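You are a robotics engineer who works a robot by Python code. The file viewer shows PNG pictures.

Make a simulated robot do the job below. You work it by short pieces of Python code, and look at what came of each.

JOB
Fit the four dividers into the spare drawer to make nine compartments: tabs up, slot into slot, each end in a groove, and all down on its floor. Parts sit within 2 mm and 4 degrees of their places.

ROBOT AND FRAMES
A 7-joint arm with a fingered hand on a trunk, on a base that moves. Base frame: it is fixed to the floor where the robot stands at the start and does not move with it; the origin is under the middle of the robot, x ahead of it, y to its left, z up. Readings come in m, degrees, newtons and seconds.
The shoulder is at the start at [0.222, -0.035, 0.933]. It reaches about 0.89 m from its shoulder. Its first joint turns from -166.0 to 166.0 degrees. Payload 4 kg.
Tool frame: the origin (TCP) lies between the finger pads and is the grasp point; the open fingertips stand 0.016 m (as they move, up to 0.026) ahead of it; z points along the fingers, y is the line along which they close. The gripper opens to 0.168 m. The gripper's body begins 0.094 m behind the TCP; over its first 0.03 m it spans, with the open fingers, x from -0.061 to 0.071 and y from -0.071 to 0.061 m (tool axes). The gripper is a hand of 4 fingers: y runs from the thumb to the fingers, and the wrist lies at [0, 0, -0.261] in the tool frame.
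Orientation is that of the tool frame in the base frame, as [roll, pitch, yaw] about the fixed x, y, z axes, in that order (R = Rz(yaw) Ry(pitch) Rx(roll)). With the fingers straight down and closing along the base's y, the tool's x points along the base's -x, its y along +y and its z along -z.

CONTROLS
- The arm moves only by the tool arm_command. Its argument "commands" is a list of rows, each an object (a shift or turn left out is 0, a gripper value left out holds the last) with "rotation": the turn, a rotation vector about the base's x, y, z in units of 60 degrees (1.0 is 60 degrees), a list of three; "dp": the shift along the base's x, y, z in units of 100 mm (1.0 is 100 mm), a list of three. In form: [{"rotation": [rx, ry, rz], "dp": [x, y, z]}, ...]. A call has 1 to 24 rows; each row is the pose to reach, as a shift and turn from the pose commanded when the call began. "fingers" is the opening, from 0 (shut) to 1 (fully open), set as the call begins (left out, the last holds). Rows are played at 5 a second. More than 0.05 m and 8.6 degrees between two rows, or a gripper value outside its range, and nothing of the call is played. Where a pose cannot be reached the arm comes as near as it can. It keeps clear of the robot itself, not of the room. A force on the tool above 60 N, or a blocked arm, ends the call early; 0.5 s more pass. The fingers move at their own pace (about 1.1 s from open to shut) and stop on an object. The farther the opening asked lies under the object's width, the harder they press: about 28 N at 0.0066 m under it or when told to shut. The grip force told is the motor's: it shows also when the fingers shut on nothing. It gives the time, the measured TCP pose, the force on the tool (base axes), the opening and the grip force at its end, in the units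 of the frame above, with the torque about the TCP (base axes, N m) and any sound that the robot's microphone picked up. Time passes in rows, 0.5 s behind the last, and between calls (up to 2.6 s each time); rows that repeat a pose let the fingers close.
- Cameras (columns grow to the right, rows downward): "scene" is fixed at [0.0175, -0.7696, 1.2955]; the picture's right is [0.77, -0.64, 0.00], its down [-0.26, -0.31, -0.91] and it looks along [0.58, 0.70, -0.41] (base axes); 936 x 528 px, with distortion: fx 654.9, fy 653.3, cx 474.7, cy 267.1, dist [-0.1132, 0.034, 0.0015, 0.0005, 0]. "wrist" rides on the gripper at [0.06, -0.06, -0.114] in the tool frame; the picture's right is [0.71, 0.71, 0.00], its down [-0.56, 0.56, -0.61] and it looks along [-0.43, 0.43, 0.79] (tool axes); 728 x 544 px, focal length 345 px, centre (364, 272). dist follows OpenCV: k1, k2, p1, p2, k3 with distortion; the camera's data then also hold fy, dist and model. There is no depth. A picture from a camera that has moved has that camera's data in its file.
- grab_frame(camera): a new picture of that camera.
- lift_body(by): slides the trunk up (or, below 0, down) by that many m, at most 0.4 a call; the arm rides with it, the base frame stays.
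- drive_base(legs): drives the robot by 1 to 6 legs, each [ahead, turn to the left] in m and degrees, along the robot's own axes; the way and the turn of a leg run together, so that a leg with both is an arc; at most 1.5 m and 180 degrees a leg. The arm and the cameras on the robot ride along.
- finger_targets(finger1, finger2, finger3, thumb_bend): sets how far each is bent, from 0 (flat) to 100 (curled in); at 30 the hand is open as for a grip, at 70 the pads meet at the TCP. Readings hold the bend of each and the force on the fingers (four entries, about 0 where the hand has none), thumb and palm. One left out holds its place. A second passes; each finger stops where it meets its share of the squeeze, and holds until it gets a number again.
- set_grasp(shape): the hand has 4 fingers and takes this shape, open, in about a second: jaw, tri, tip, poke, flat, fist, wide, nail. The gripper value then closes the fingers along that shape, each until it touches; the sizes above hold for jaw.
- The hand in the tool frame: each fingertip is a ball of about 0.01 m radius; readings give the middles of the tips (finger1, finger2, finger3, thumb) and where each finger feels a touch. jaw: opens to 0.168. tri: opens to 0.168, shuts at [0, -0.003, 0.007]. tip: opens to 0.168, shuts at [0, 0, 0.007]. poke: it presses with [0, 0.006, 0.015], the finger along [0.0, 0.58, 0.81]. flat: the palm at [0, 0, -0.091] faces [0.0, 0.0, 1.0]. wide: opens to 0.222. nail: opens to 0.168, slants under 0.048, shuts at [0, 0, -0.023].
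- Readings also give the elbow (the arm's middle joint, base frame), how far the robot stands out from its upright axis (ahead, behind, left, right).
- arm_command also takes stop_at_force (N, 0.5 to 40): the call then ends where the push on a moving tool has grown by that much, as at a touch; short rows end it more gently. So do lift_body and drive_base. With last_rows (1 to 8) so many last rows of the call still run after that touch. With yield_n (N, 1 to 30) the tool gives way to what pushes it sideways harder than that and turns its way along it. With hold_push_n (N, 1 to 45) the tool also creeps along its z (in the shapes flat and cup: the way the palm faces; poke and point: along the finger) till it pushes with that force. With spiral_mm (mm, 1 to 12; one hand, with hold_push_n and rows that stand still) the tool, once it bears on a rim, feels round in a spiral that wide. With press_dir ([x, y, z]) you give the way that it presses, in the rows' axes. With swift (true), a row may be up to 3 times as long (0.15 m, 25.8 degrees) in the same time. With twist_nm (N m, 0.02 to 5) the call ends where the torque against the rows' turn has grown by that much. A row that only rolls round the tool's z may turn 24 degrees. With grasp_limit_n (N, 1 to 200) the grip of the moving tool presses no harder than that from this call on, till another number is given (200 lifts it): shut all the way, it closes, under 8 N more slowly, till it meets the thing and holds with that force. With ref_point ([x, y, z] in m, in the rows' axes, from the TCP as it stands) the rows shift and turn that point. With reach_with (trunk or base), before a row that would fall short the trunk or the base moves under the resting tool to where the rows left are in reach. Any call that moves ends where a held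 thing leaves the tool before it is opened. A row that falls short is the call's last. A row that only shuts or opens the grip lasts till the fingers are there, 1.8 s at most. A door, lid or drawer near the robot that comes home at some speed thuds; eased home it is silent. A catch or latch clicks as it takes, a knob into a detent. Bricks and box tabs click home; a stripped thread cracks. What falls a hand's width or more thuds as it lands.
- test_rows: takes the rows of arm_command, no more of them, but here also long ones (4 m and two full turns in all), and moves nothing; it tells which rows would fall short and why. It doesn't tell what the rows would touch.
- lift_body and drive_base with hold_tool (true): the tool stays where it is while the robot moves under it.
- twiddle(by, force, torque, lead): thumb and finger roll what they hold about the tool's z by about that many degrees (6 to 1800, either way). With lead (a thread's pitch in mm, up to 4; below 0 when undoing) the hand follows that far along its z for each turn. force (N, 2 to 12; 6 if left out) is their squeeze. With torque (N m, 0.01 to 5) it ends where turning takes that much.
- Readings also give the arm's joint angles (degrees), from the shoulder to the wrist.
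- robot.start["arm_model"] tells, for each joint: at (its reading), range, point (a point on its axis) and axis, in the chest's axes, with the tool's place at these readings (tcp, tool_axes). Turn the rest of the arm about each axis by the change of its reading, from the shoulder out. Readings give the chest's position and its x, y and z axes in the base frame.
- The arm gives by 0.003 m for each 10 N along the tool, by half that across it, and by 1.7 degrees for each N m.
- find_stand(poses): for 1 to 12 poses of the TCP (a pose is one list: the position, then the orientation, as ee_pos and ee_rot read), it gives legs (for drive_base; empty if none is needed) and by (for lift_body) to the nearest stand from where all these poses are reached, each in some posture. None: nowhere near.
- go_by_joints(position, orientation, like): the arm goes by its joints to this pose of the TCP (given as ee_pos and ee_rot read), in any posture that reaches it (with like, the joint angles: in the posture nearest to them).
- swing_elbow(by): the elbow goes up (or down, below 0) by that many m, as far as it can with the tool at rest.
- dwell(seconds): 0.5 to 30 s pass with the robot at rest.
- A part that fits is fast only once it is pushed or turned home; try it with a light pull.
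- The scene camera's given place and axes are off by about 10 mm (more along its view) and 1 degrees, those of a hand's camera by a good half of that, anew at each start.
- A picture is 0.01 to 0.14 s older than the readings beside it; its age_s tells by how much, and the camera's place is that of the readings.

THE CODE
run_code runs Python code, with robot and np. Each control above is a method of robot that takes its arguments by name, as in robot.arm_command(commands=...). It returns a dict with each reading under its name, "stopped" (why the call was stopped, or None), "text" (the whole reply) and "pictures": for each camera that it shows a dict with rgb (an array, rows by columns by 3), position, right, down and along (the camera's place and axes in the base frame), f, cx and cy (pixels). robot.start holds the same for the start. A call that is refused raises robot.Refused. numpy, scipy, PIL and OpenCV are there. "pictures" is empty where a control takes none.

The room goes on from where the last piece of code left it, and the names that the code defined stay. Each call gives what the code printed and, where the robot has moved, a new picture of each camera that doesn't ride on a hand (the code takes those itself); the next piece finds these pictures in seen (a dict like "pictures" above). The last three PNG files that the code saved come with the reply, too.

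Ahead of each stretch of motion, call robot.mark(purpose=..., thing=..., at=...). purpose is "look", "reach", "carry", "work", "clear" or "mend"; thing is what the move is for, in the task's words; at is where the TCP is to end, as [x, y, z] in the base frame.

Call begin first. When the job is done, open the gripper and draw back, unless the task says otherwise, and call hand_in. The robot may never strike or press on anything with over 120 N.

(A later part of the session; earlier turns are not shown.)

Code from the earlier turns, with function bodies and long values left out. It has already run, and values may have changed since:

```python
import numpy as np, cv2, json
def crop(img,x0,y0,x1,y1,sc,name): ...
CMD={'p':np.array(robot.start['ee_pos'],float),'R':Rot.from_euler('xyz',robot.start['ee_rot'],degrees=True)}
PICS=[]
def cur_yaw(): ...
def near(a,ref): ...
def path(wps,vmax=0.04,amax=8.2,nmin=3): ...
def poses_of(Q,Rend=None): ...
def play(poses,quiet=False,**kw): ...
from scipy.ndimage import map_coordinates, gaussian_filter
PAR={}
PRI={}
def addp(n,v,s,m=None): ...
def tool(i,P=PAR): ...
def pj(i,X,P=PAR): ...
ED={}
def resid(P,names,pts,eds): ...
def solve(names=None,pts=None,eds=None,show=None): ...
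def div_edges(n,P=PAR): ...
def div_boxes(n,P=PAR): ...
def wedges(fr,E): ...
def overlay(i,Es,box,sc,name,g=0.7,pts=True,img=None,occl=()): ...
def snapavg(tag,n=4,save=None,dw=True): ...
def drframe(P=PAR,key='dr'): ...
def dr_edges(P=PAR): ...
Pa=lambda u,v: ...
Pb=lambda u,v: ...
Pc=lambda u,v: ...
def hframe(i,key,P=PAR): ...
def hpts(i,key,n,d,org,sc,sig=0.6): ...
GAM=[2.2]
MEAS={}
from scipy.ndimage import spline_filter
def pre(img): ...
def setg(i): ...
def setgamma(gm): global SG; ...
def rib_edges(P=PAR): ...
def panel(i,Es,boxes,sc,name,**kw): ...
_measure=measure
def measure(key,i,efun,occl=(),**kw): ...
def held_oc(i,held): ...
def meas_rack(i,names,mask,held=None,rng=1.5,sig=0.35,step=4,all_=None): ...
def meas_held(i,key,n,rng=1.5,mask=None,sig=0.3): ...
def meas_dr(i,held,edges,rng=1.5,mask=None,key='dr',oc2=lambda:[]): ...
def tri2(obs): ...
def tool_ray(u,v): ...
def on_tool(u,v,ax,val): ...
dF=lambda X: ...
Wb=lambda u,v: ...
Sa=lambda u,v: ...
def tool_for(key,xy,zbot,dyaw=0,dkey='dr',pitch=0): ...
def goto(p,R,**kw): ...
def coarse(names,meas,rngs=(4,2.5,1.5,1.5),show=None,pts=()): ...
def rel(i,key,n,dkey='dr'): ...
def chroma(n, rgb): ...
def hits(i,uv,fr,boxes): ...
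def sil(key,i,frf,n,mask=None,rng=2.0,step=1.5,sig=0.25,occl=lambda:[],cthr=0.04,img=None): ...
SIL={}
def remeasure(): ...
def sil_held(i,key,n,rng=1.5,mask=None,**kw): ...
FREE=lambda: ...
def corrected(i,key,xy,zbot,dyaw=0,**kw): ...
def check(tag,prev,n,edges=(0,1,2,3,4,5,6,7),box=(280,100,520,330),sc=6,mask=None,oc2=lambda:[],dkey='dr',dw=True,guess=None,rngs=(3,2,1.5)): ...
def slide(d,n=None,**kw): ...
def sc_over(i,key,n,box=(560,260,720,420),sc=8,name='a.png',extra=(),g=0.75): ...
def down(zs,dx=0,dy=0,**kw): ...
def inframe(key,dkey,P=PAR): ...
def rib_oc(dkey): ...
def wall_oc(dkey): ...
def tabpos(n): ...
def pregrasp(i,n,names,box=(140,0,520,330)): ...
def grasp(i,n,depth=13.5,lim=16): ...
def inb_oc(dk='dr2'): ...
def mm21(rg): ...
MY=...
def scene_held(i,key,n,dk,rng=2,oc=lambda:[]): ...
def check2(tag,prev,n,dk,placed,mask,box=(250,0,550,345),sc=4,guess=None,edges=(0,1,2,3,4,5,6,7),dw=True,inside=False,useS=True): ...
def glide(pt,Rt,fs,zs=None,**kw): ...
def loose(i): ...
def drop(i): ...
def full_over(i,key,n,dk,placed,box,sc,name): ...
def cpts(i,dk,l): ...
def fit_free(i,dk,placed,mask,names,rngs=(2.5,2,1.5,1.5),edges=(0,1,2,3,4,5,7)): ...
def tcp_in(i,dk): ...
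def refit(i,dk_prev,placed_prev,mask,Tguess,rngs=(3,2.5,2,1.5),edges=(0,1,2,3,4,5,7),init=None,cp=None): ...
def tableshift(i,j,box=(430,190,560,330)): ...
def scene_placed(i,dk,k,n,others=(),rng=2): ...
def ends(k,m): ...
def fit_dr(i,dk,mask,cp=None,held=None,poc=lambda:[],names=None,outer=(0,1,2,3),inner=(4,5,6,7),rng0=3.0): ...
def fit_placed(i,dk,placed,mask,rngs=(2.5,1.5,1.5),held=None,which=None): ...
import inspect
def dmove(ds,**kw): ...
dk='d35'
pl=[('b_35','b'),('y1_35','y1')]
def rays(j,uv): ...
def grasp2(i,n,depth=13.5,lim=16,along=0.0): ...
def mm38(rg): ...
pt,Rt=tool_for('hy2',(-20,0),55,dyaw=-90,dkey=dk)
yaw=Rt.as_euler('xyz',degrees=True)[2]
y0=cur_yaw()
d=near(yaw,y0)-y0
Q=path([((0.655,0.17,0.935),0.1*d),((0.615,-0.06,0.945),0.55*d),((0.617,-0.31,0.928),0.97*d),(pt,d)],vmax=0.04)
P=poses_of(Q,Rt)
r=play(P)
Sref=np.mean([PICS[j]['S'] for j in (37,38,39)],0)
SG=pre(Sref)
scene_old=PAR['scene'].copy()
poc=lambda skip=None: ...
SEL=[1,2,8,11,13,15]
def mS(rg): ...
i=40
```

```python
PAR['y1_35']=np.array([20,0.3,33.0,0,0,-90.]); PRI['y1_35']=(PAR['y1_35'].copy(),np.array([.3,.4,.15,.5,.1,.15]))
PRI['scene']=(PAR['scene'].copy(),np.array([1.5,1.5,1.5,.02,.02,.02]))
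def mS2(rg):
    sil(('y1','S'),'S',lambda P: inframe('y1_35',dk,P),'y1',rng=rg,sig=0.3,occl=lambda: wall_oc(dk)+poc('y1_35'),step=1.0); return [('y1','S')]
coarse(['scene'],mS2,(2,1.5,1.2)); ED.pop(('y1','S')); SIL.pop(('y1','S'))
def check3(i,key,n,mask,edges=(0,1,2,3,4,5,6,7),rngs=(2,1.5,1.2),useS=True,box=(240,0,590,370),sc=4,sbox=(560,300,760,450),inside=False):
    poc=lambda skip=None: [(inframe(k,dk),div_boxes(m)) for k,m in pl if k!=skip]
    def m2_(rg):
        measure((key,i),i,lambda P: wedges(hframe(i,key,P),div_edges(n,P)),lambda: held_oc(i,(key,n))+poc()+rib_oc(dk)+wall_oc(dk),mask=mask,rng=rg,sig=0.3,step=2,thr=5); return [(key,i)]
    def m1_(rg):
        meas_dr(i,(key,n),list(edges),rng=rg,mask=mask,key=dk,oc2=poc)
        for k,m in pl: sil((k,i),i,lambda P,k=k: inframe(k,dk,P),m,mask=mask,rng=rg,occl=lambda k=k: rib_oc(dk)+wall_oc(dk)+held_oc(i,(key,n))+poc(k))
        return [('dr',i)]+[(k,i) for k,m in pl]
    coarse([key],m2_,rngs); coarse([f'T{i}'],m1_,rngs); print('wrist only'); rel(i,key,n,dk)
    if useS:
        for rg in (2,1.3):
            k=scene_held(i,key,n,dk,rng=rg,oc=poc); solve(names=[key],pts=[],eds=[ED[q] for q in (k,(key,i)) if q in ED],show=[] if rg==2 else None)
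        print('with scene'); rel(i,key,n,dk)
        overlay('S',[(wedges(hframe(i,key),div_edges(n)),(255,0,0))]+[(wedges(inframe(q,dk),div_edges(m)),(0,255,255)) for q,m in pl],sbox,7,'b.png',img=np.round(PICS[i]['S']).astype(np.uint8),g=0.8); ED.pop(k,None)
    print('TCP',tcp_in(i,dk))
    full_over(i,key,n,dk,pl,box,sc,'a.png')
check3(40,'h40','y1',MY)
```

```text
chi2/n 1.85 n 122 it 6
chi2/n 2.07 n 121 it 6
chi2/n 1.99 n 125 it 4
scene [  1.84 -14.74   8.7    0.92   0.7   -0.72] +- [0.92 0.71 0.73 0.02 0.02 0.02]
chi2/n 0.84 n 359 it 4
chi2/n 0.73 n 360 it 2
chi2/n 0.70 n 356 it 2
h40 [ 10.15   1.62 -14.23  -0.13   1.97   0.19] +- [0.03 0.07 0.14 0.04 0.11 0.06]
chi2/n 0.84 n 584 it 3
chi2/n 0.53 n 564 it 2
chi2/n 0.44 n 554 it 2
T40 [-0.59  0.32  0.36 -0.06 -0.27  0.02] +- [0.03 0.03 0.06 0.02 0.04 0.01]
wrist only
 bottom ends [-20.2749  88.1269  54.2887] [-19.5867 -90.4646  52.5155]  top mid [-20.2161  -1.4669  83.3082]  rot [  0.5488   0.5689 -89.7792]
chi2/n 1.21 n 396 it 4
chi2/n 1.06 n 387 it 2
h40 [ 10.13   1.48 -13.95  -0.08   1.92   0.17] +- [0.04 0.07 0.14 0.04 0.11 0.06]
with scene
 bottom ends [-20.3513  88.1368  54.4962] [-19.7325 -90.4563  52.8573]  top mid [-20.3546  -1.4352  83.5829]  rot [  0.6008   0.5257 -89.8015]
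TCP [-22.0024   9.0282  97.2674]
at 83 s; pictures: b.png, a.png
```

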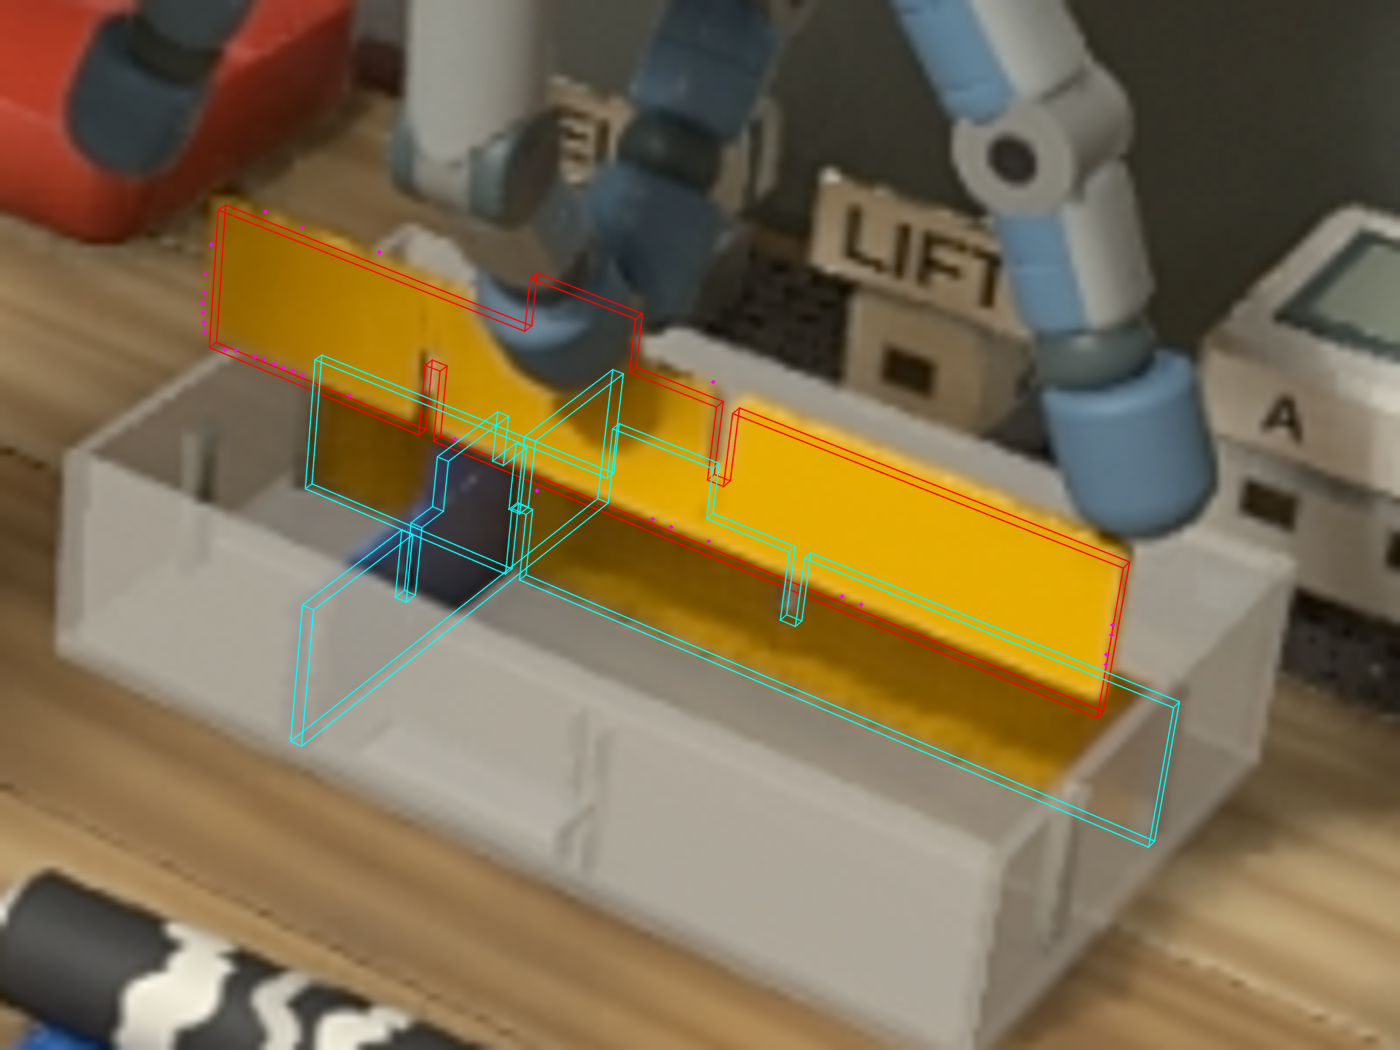

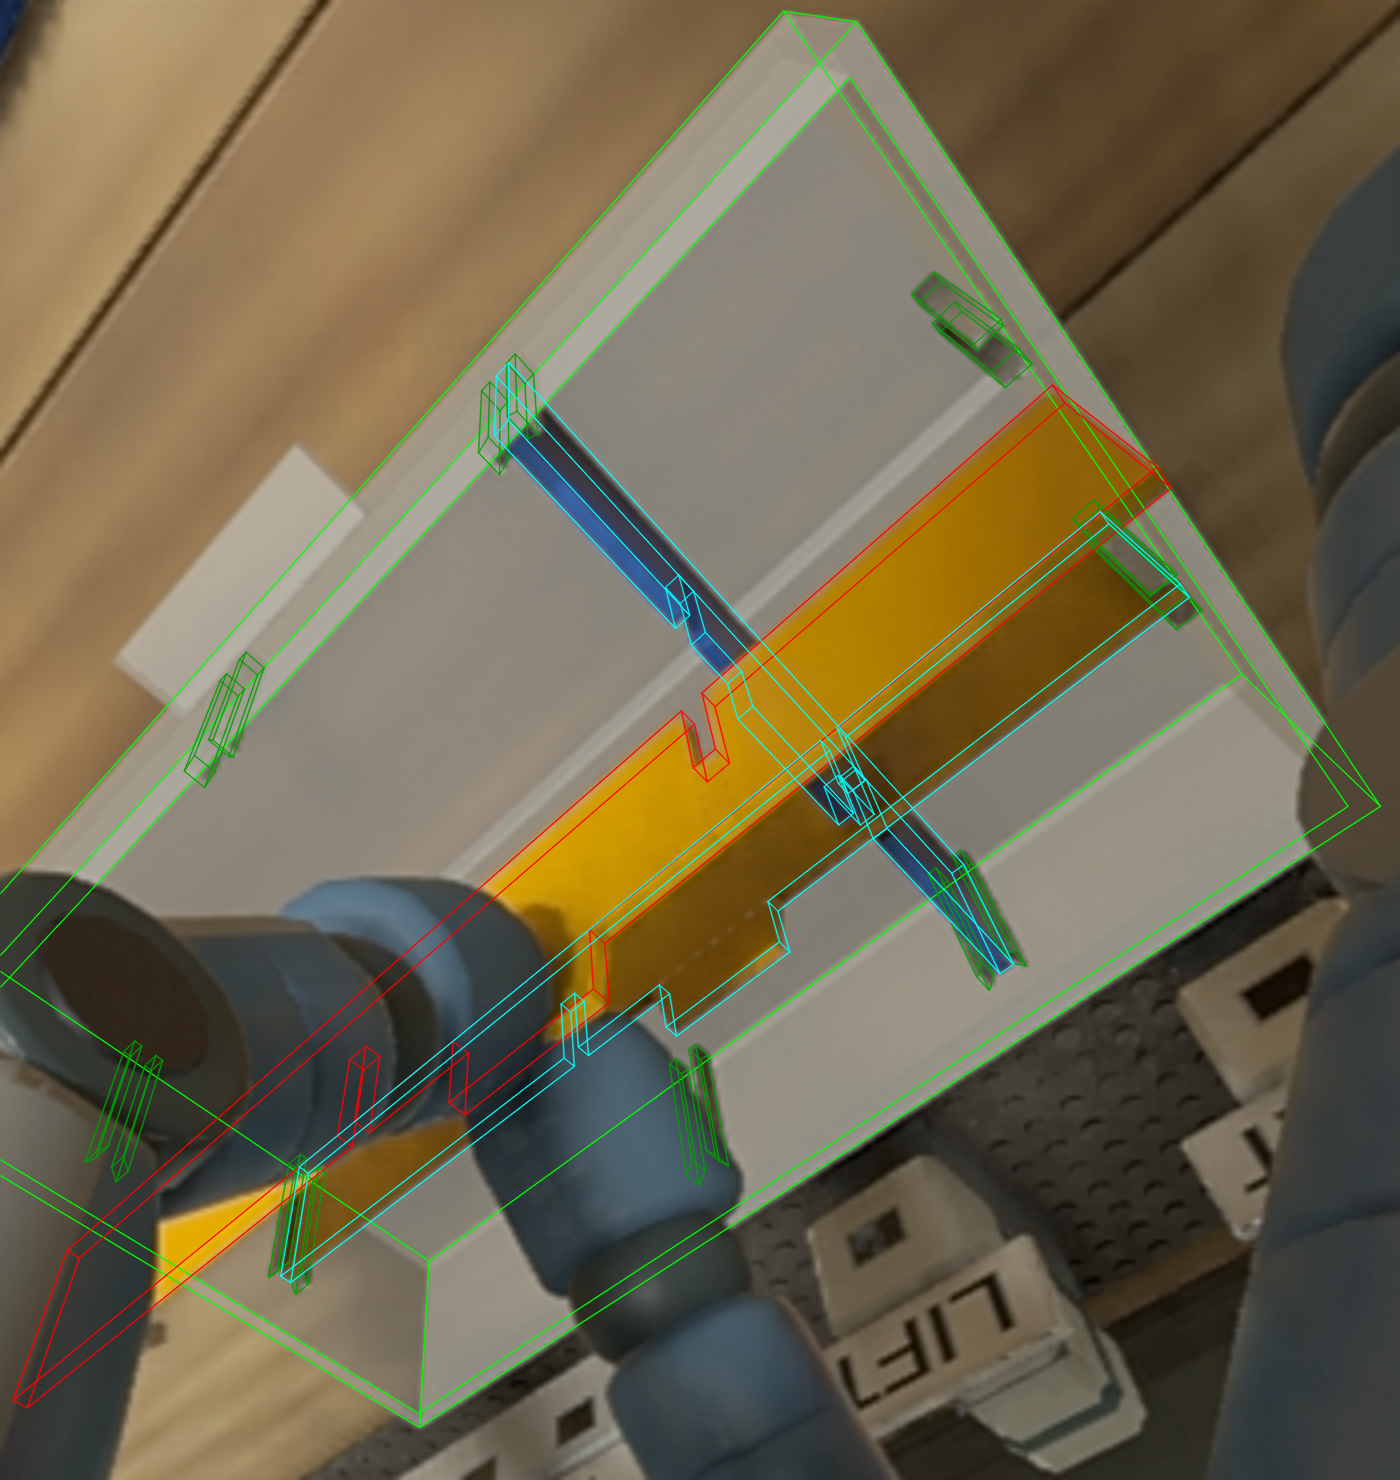

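```python
print(GAM)
def preS(img): return np.stack([spline_filter(gaussian_filter(img[:,:,k]/255.,0.4),3) for k in range(3)],-1)
def smeas(key,img,efun,occl=(),mask=None,rng=1.5,step=1.5,thr=6,sig=0.35,sel=None):
    global SG
    g0=GAM[0]; GAM[0]=1.0; SG=img
    try: n=_measure(key,'S',efun,occl,mask=mask,rng=rng,step=step,thr=thr,sig=sig,sel=sel)
    finally: GAM[0]=g0; MEAS.pop(key,None)
    return n
def sil_sel(fr,n):
    """indices of the model edges that are silhouette edges in the scene view"""
    E=wedges(fr,div_edges(n)); a=pj('S',E[:,0]); b=pj('S',E[:,1]); tg=(b-a)/np.maximum(np.linalg.norm(b-a,axis=1),1e-6)[:,None]; nr=np.c_[-tg[:,1],tg[:,0]]; m=(a+b)/2
    bx=div_boxes(n); hp,hm=hits('S',m+0.08*nr,fr,bx),hits('S',m-0.08*nr,fr,bx); out=nr*np.where(hp,-1,1)[:,None]
    return (hp!=hm)&~hits('S',m+2.5*out,fr,bx)
Sg=preS(Sref)
PRI['scene']=(scene_old.copy(),np.array([3,3,3,.1,.1,.1])); PAR['scene']=np.array([3.23,-15.09,6.22,0.92,0.69,-0.72])
def mS(rg):
    smeas(('dr','S'),Sg,lambda P: wedges(drframe(P,dk),dr_edges(P)),[],rng=rg,thr=4,sig=0.35,step=2,sel=np.isin(np.arange(16),SEL)); return [('dr','S')]
coarse(['scene'],mS,(1.5,1.2,1.2))
addp('tmp',[20,0.3,33,0,0,-90],[.05,2,2,.05,.5,.05])
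def mY(rg):
    smeas(('y1','S'),Sg,lambda P: wedges(inframe('tmp',dk,P),div_edges('y1',P)),wall_oc(dk)+poc('y1_35'),rng=rg,thr=6,sel=sil_sel(inframe('tmp',dk),'y1')); return [('y1','S')]
coarse(['tmp'],mY,(1.5,1.2,1.2))
overlay('S',[(wedges(drframe(PAR,dk),dr_edges()),(0,255,0)),(wedges(inframe('tmp',dk),div_edges('y1')),(255,0,0))],(560,320,760,460),7,'b.png',img=np.round(Sref).astype(np.uint8),pts=True)
for k in [('dr','S'),('y1','S')]: ED.pop(k,None)
def smask(i,rad=15):
    hm=np.zeros((528,936),np.uint8); p,R=tool(i)
    for t,rd in [(t,rad-2) for t in PICS[i]['tips']]+[((0,-0.022,-0.008),rad-2),((0,0.022,-0.008),rad-3),((0,-0.038,-0.025),12)]:
        q=pj('S',p+R@np.array(t))[0]; cv2.circle(hm,(int(q[0]),int(q[1])),rd,1,-1)
    return hm>0
def scene_held2(i,key,n,rng=1.5):
    oc=wall_oc(dk)+[(inframe(k,dk),div_boxes(m)) for k,m in pl]
    smeas(('S',key,i),preS(PICS[i]['S']),lambda P: wedges(hframe(i,key,P),div_edges(n,P)),oc,mask=smask(i),rng=rng,thr=6,sig=0.35,sel=sil_sel(hframe(i,key),n)); return ('S',key,i)
i=40
addp('tmp',PAR['h40'],[2,.05,3,.05,1.5,.05])
coarse(['tmp'],lambda rg:[scene_held2(i,'tmp','y1',rg)],(2.5,1.5,1.2)); rel(i,'tmp','y1',dk)
overlay('S',[(wedges(hframe(i,'tmp'),div_edges('y1')),(255,0,0))],(560,300,760,450),7,'a.png',img=np.round(PICS[i]['S']).astype(np.uint8),g=0.8); ED.pop(('S','tmp',i))
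```

```text
[2.2]
chi2/n 0.56 n 227 it 2
chi2/n 0.50 n 227 it 0
chi2/n 0.50 n 227 it 0
scene [  3.77 -13.59   4.36   0.92   0.63  -0.77] +- [0.67 0.95 0.91 0.05 0.06 0.06]
chi2/n 0.48 n 165 it 4
chi2/n 0.35 n 162 it 2
chi2/n 0.35 n 163 it 1
tmp [ 20.    -1.07  32.76   0.01   0.03 -90.  ] +- [0.05 0.15 0.06 0.05 0.07 0.05]
chi2/n 0.29 n 170 it 2
chi2/n 0.19 n 168 it 1
chi2/n 0.19 n 168 it 0
tmp [ 10.11   1.49 -13.14  -0.07   1.54   0.12] +- [0.11 0.05 0.06 0.05 0.06 0.05]
 bottom ends [-20.2651  87.9766  54.7107] [-19.8071 -90.6239  54.2764]  top mid [-20.3544  -1.3972  84.4008]  rot [  0.6102   0.1393 -89.8531]
at 83 s; pictures: b.png, a.png
```

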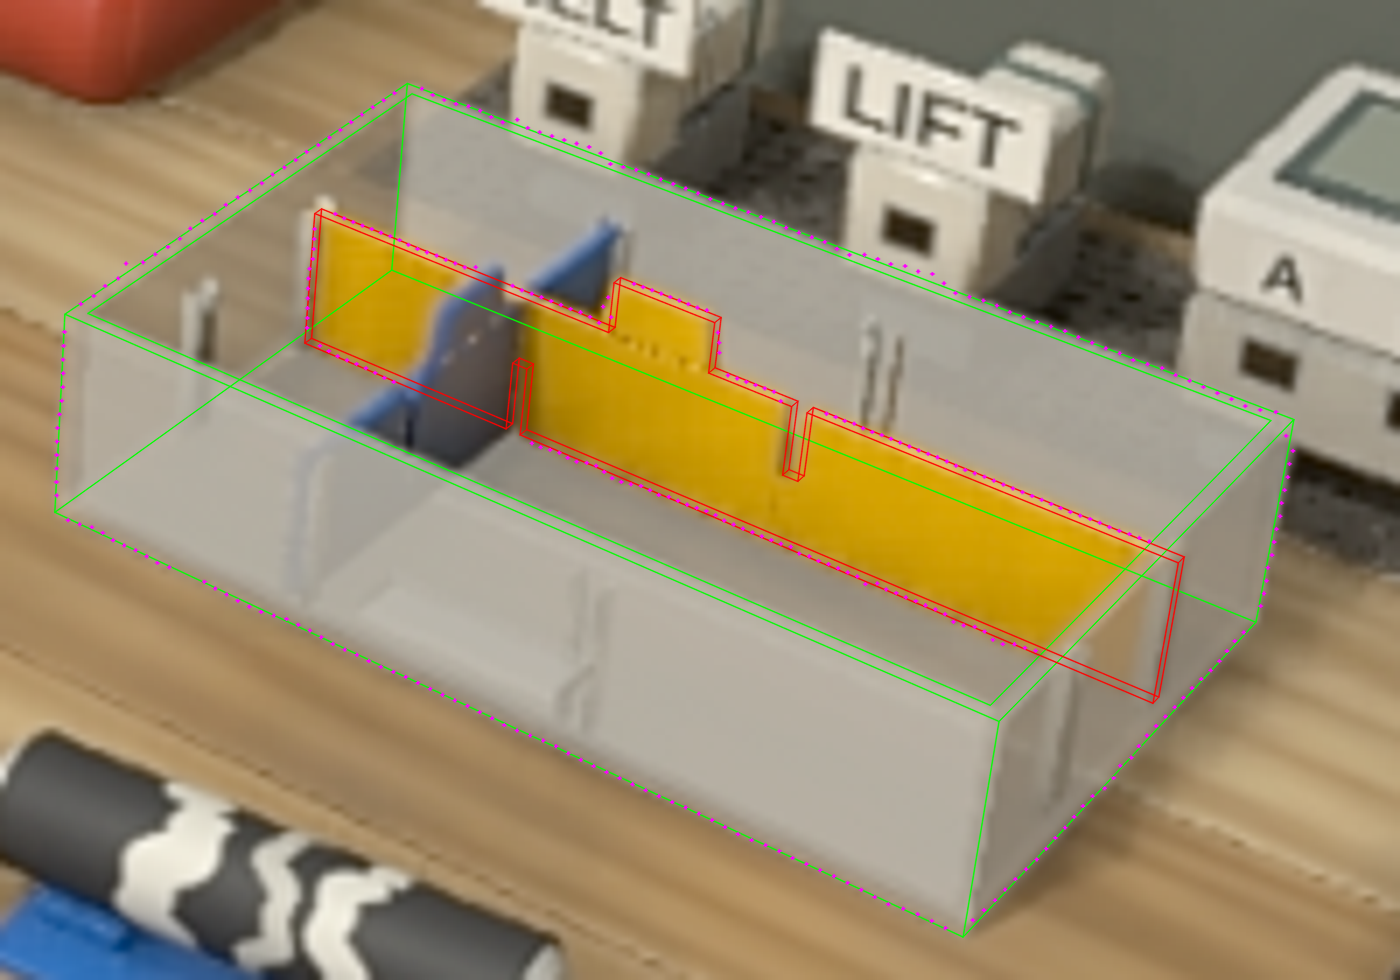

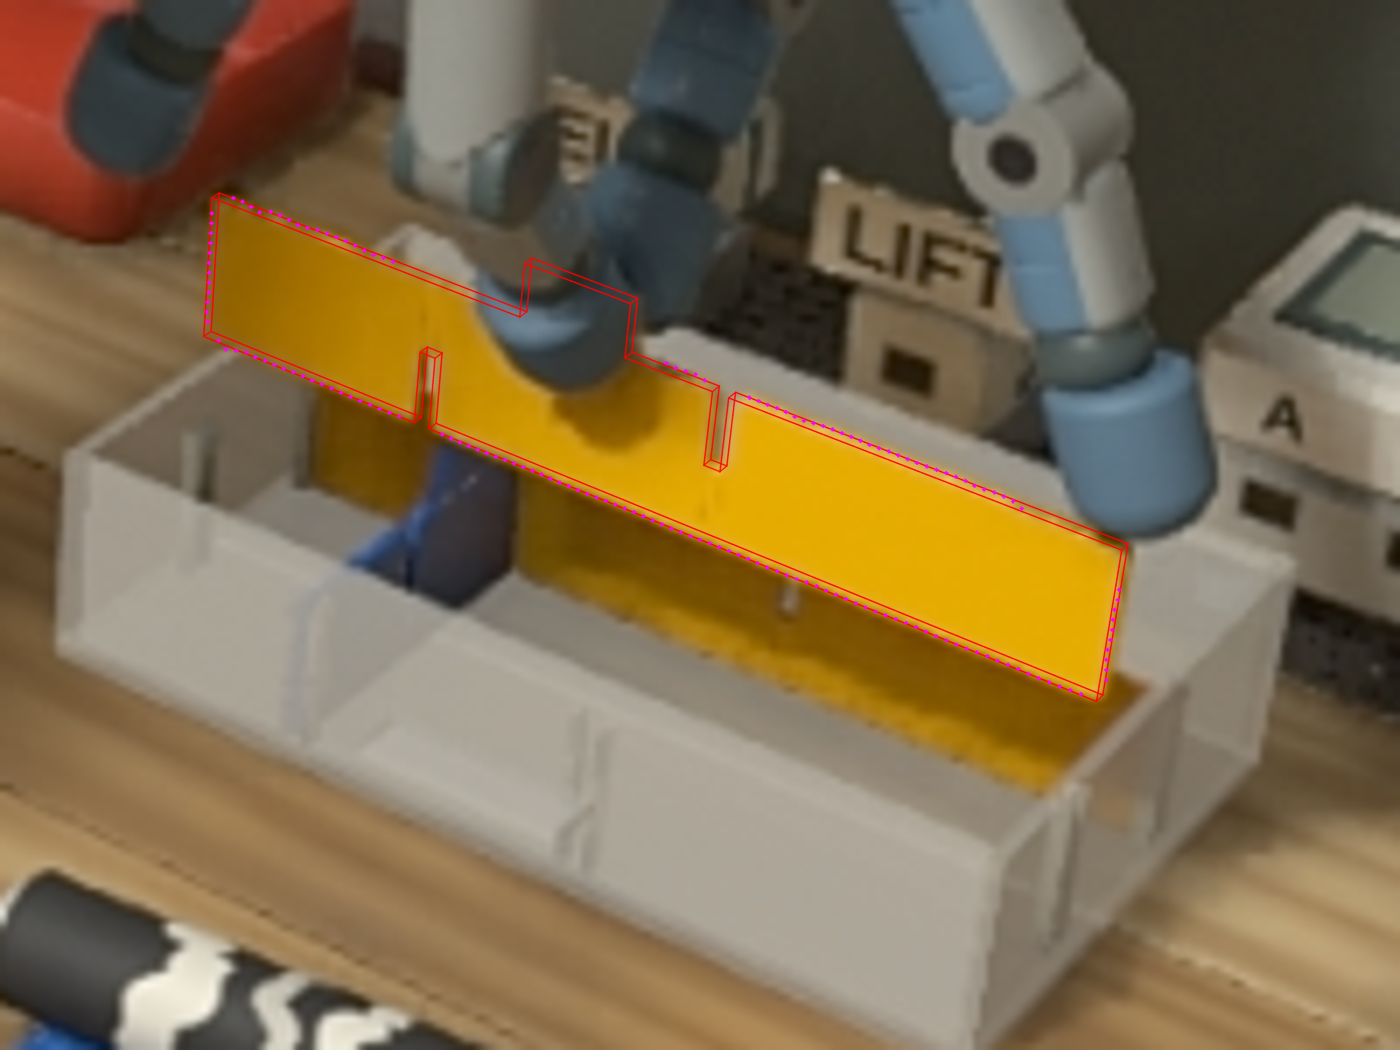

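```python
def check4(i,key,n,mask,edges=(0,1,2,3,4,5,6,7),rngs=(2,1.5,1.2),box=(240,0,590,370),sc=4,sbox=(560,300,760,450),fitT=True):
    poc=lambda skip=None: [(inframe(k,dk),div_boxes(m)) for k,m in pl if k!=skip]
    def m2_(rg):
        measure((key,i),i,lambda P: wedges(hframe(i,key,P),div_edges(n,P)),lambda: held_oc(i,(key,n))+poc()+rib_oc(dk)+wall_oc(dk),mask=mask,rng=rg,sig=0.45,step=2,thr=5); return [(key,i)]
    def m1_(rg):
        meas_dr(i,(key,n),list(edges),rng=rg,mask=mask,key=dk,oc2=poc)
        for k,m in pl: sil((k,i),i,lambda P,k=k: inframe(k,dk,P),m,mask=mask,rng=rg,sig=0.4,occl=lambda k=k: rib_oc(dk)+wall_oc(dk)+held_oc(i,(key,n))+poc(k))
        return [('dr',i)]+[(k,i) for k,m in pl]
    if fitT: coarse([f'T{i}'],m1_,rngs)
    coarse([key],m2_,rngs,show=[]); print('wrist only'); rel(i,key,n,dk)
    coarse([key],lambda rg: m2_(1.2)+[scene_held2(i,key,n,rg)],(2,1.3,1.2))
    print('with scene'); rel(i,key,n,dk)
    overlay('S',[(wedges(hframe(i,key),div_edges(n)),(255,0,0)),(wedges(drframe(PAR,dk),dr_edges()),(0,255,0))],sbox,7,'b.png',img=np.round(PICS[i]['S']).astype(np.uint8),g=0.8); ED.pop(('S',key,i),None)
    print('TCP',tcp_in(i,dk))
    full_over(i,key,n,dk,pl,box,sc,'a.png')
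check4(40,'h40','y1',MY)
pt,Rt=corrected(40,'h40',(-20,0),45.5,dyaw=-90,dkey=dk); print((pt-CMD['p'])*1000,(Rt*CMD['R'].inv()).as_rotvec(degrees=True))
```

```text
chi2/n 0.47 n 571 it 2
chi2/n 0.41 n 567 it 1
chi2/n 0.27 n 553 it 1
T40 [-0.54  0.29  0.46 -0.05 -0.17  0.02] +- [0.04 0.04 0.07 0.03 0.05 0.01]
chi2/n 0.48 n 361 it 2
chi2/n 0.49 n 360 it 1
chi2/n 0.40 n 356 it 2
wrist only
 bottom ends [-20.3135  88.087   54.4709] [-19.7278 -90.5059  52.7961]  top mid [-20.2445  -1.4906  83.5403]  rot [  0.4306   0.5373 -89.8121]
chi2/n 0.40 n 520 it 2
chi2/n 0.35 n 518 it 2
chi2/n 0.35 n 519 it 1
h40 [  9.96   1.02 -13.     0.03   1.28  -0.14] +- [0.03 0.04 0.06 0.05 0.06 0.04]
with scene
 bottom ends [-20.2893  87.9686  54.5607] [-20.6666 -90.6325  54.8648]  top mid [-20.7982  -1.2804  84.62  ]  rot [  0.6138  -0.0975 -90.121 ]
TCP [-21.9512   8.9871  97.366 ]
[ 0.7791  1.3436 -9.1817] [0.0345 0.6205 0.1205]
at 83 s; pictures: b.png, a.png
```

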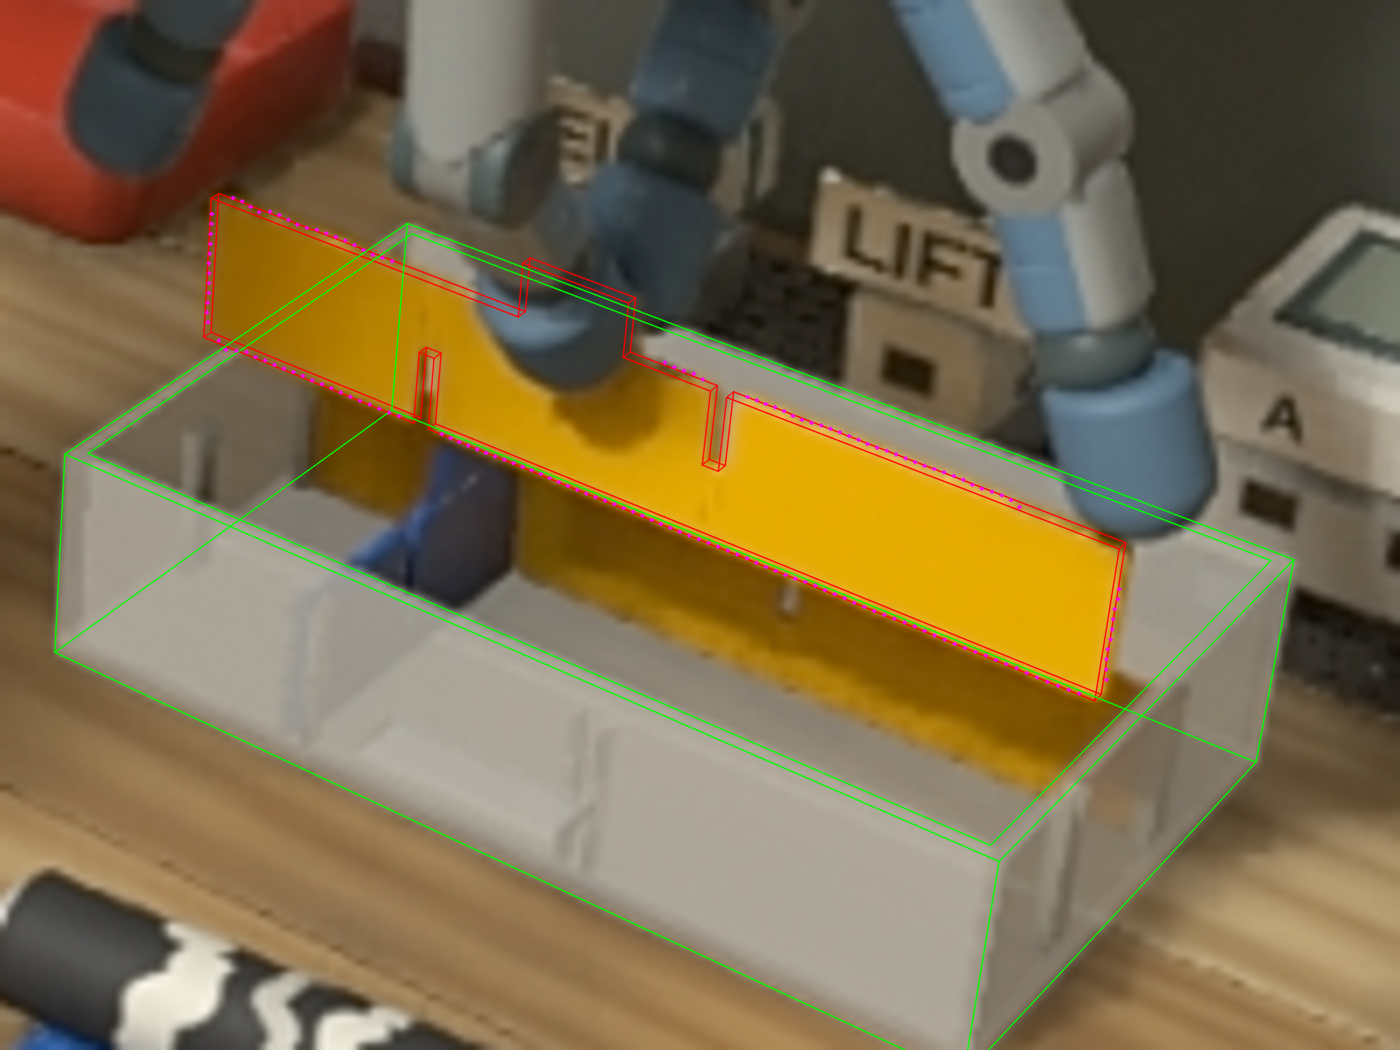

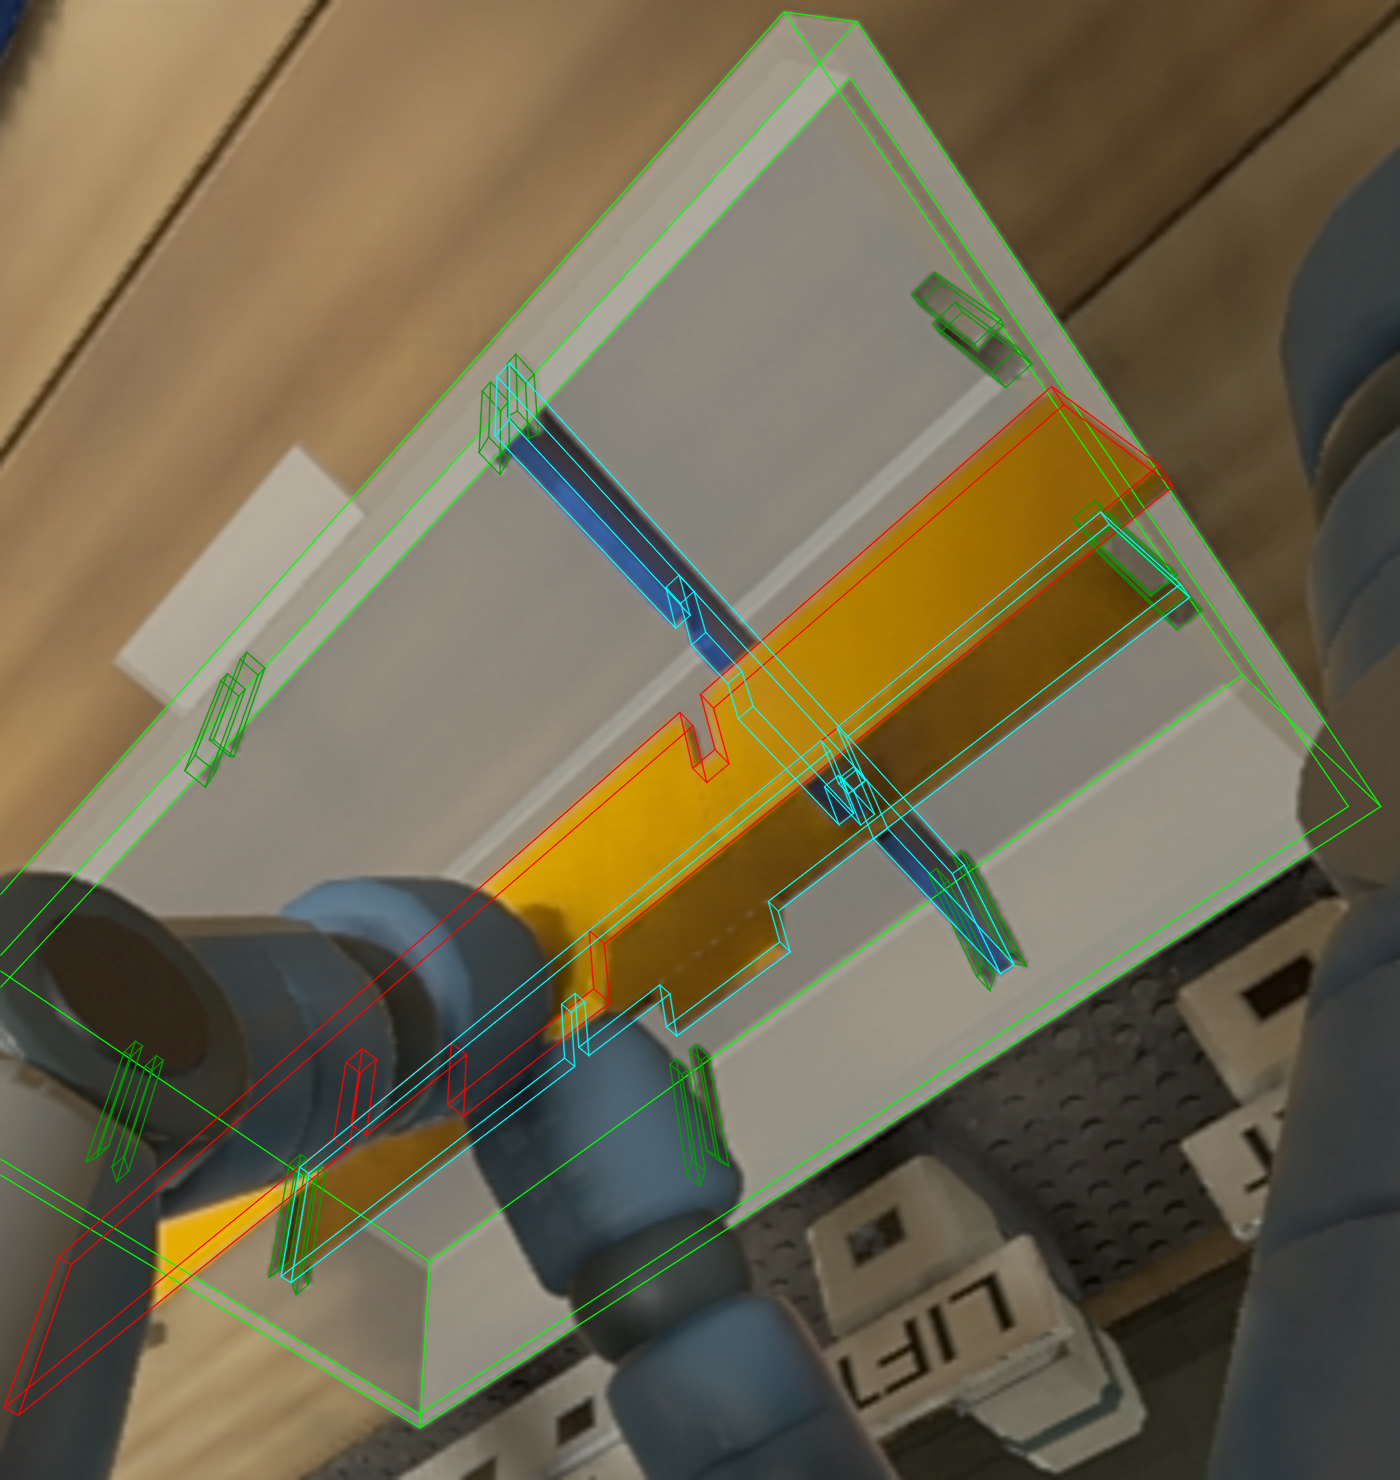

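```python
pt,Rt=tool_for('h40',(-20,0),17.5,dyaw=-90,dkey=dk)
robot.mark(purpose='carry',thing='second long divider',at=[float(x) for x in pt])
r=dmove([(0.3,0.9,-2),(0.4,1.3,-5),(0.4,1.3,-7.5),(0.4,1.3,-8.8)])
def look(tag,prevT,prevh,n,mask,dw=False,**kw):
    i=snapavg(tag,dw=dw); setg(i); key=f'h{i}'
    addp(key,PAR[prevh],[1,1,0.6,1,0.7,0.5]); PAR[f'T{i}']=PAR[prevT].copy()
    check4(i,key,n,mask,**kw); return i,key
i,key=look('V2 y2','T40','h40','y1',MY)
```

```text
{'stopped': None, 'time_s': 84.3, 'ee_pos': [0.618, -0.3854, 0.8919], 'ee_rot': [179.6, 1.3, 95.9], 'contact_force': [-0.3, -0.2, -1.0], 'moment': [0.0, 0.01, 0.06], 'finger_gap': 0.0, 'finger_force': 16.1, 'bend': [27.0, 71.0, 27.0, 71.0], 'finger forces': [0.0, 13.8, 0.1, 0.1, 13.8, 0.0], 'joint angles': [69.8, -88.0, 47.6, 65.2, 2.6, 66.3, -24.8], 'chest position': [0.1335, -0.0414, 1.0791]}
EXTRA ['touch: [-, [-0.0007, 0.0018, 0.0059], -, [0.0, -0.0015, 0.0058]]', "joints allow a turn about the tool's z of: [270.0, -140.0]"]
pic 41 V2 y2
chi2/n 0.88 n 516 it 5
chi2/n 0.81 n 558 it 3
chi2/n 0.74 n 556 it 2
T41 [-0.19  0.1   0.18 -0.03  0.19  0.04] +- [0.03 0.03 0.07 0.03 0.04 0.02]
chi2/n 0.58 n 362 it 2
chi2/n 0.53 n 358 it 1
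chi2/n 0.41 n 351 it 2
wrist only
 bottom ends [-20.2921  90.4756  47.0621] [-19.9673 -88.121   45.7536]  top mid [-20.1493   0.9581  76.3161]  rot [  0.0383   0.4198 -89.8958]
chi2/n 0.47 n 513 it 2
chi2/n 0.45 n 509 it 1
chi2/n 0.45 n 510 it 2
h41 [ 10.07   1.64 -14.23  -0.19   1.56   0.01] +- [0.03 0.04 0.06 0.06 0.07 0.04]
with scene
 bottom ends [-20.03    90.3981  46.4106] [-19.914 -88.202  45.677]  top mid [-19.9611   0.9752  75.9526]  rot [ -0.0207   0.2354 -89.9628]
TCP [-21.6459  11.3668  89.9372]
at 84 s; pictures: scene, b.png, a.png
```

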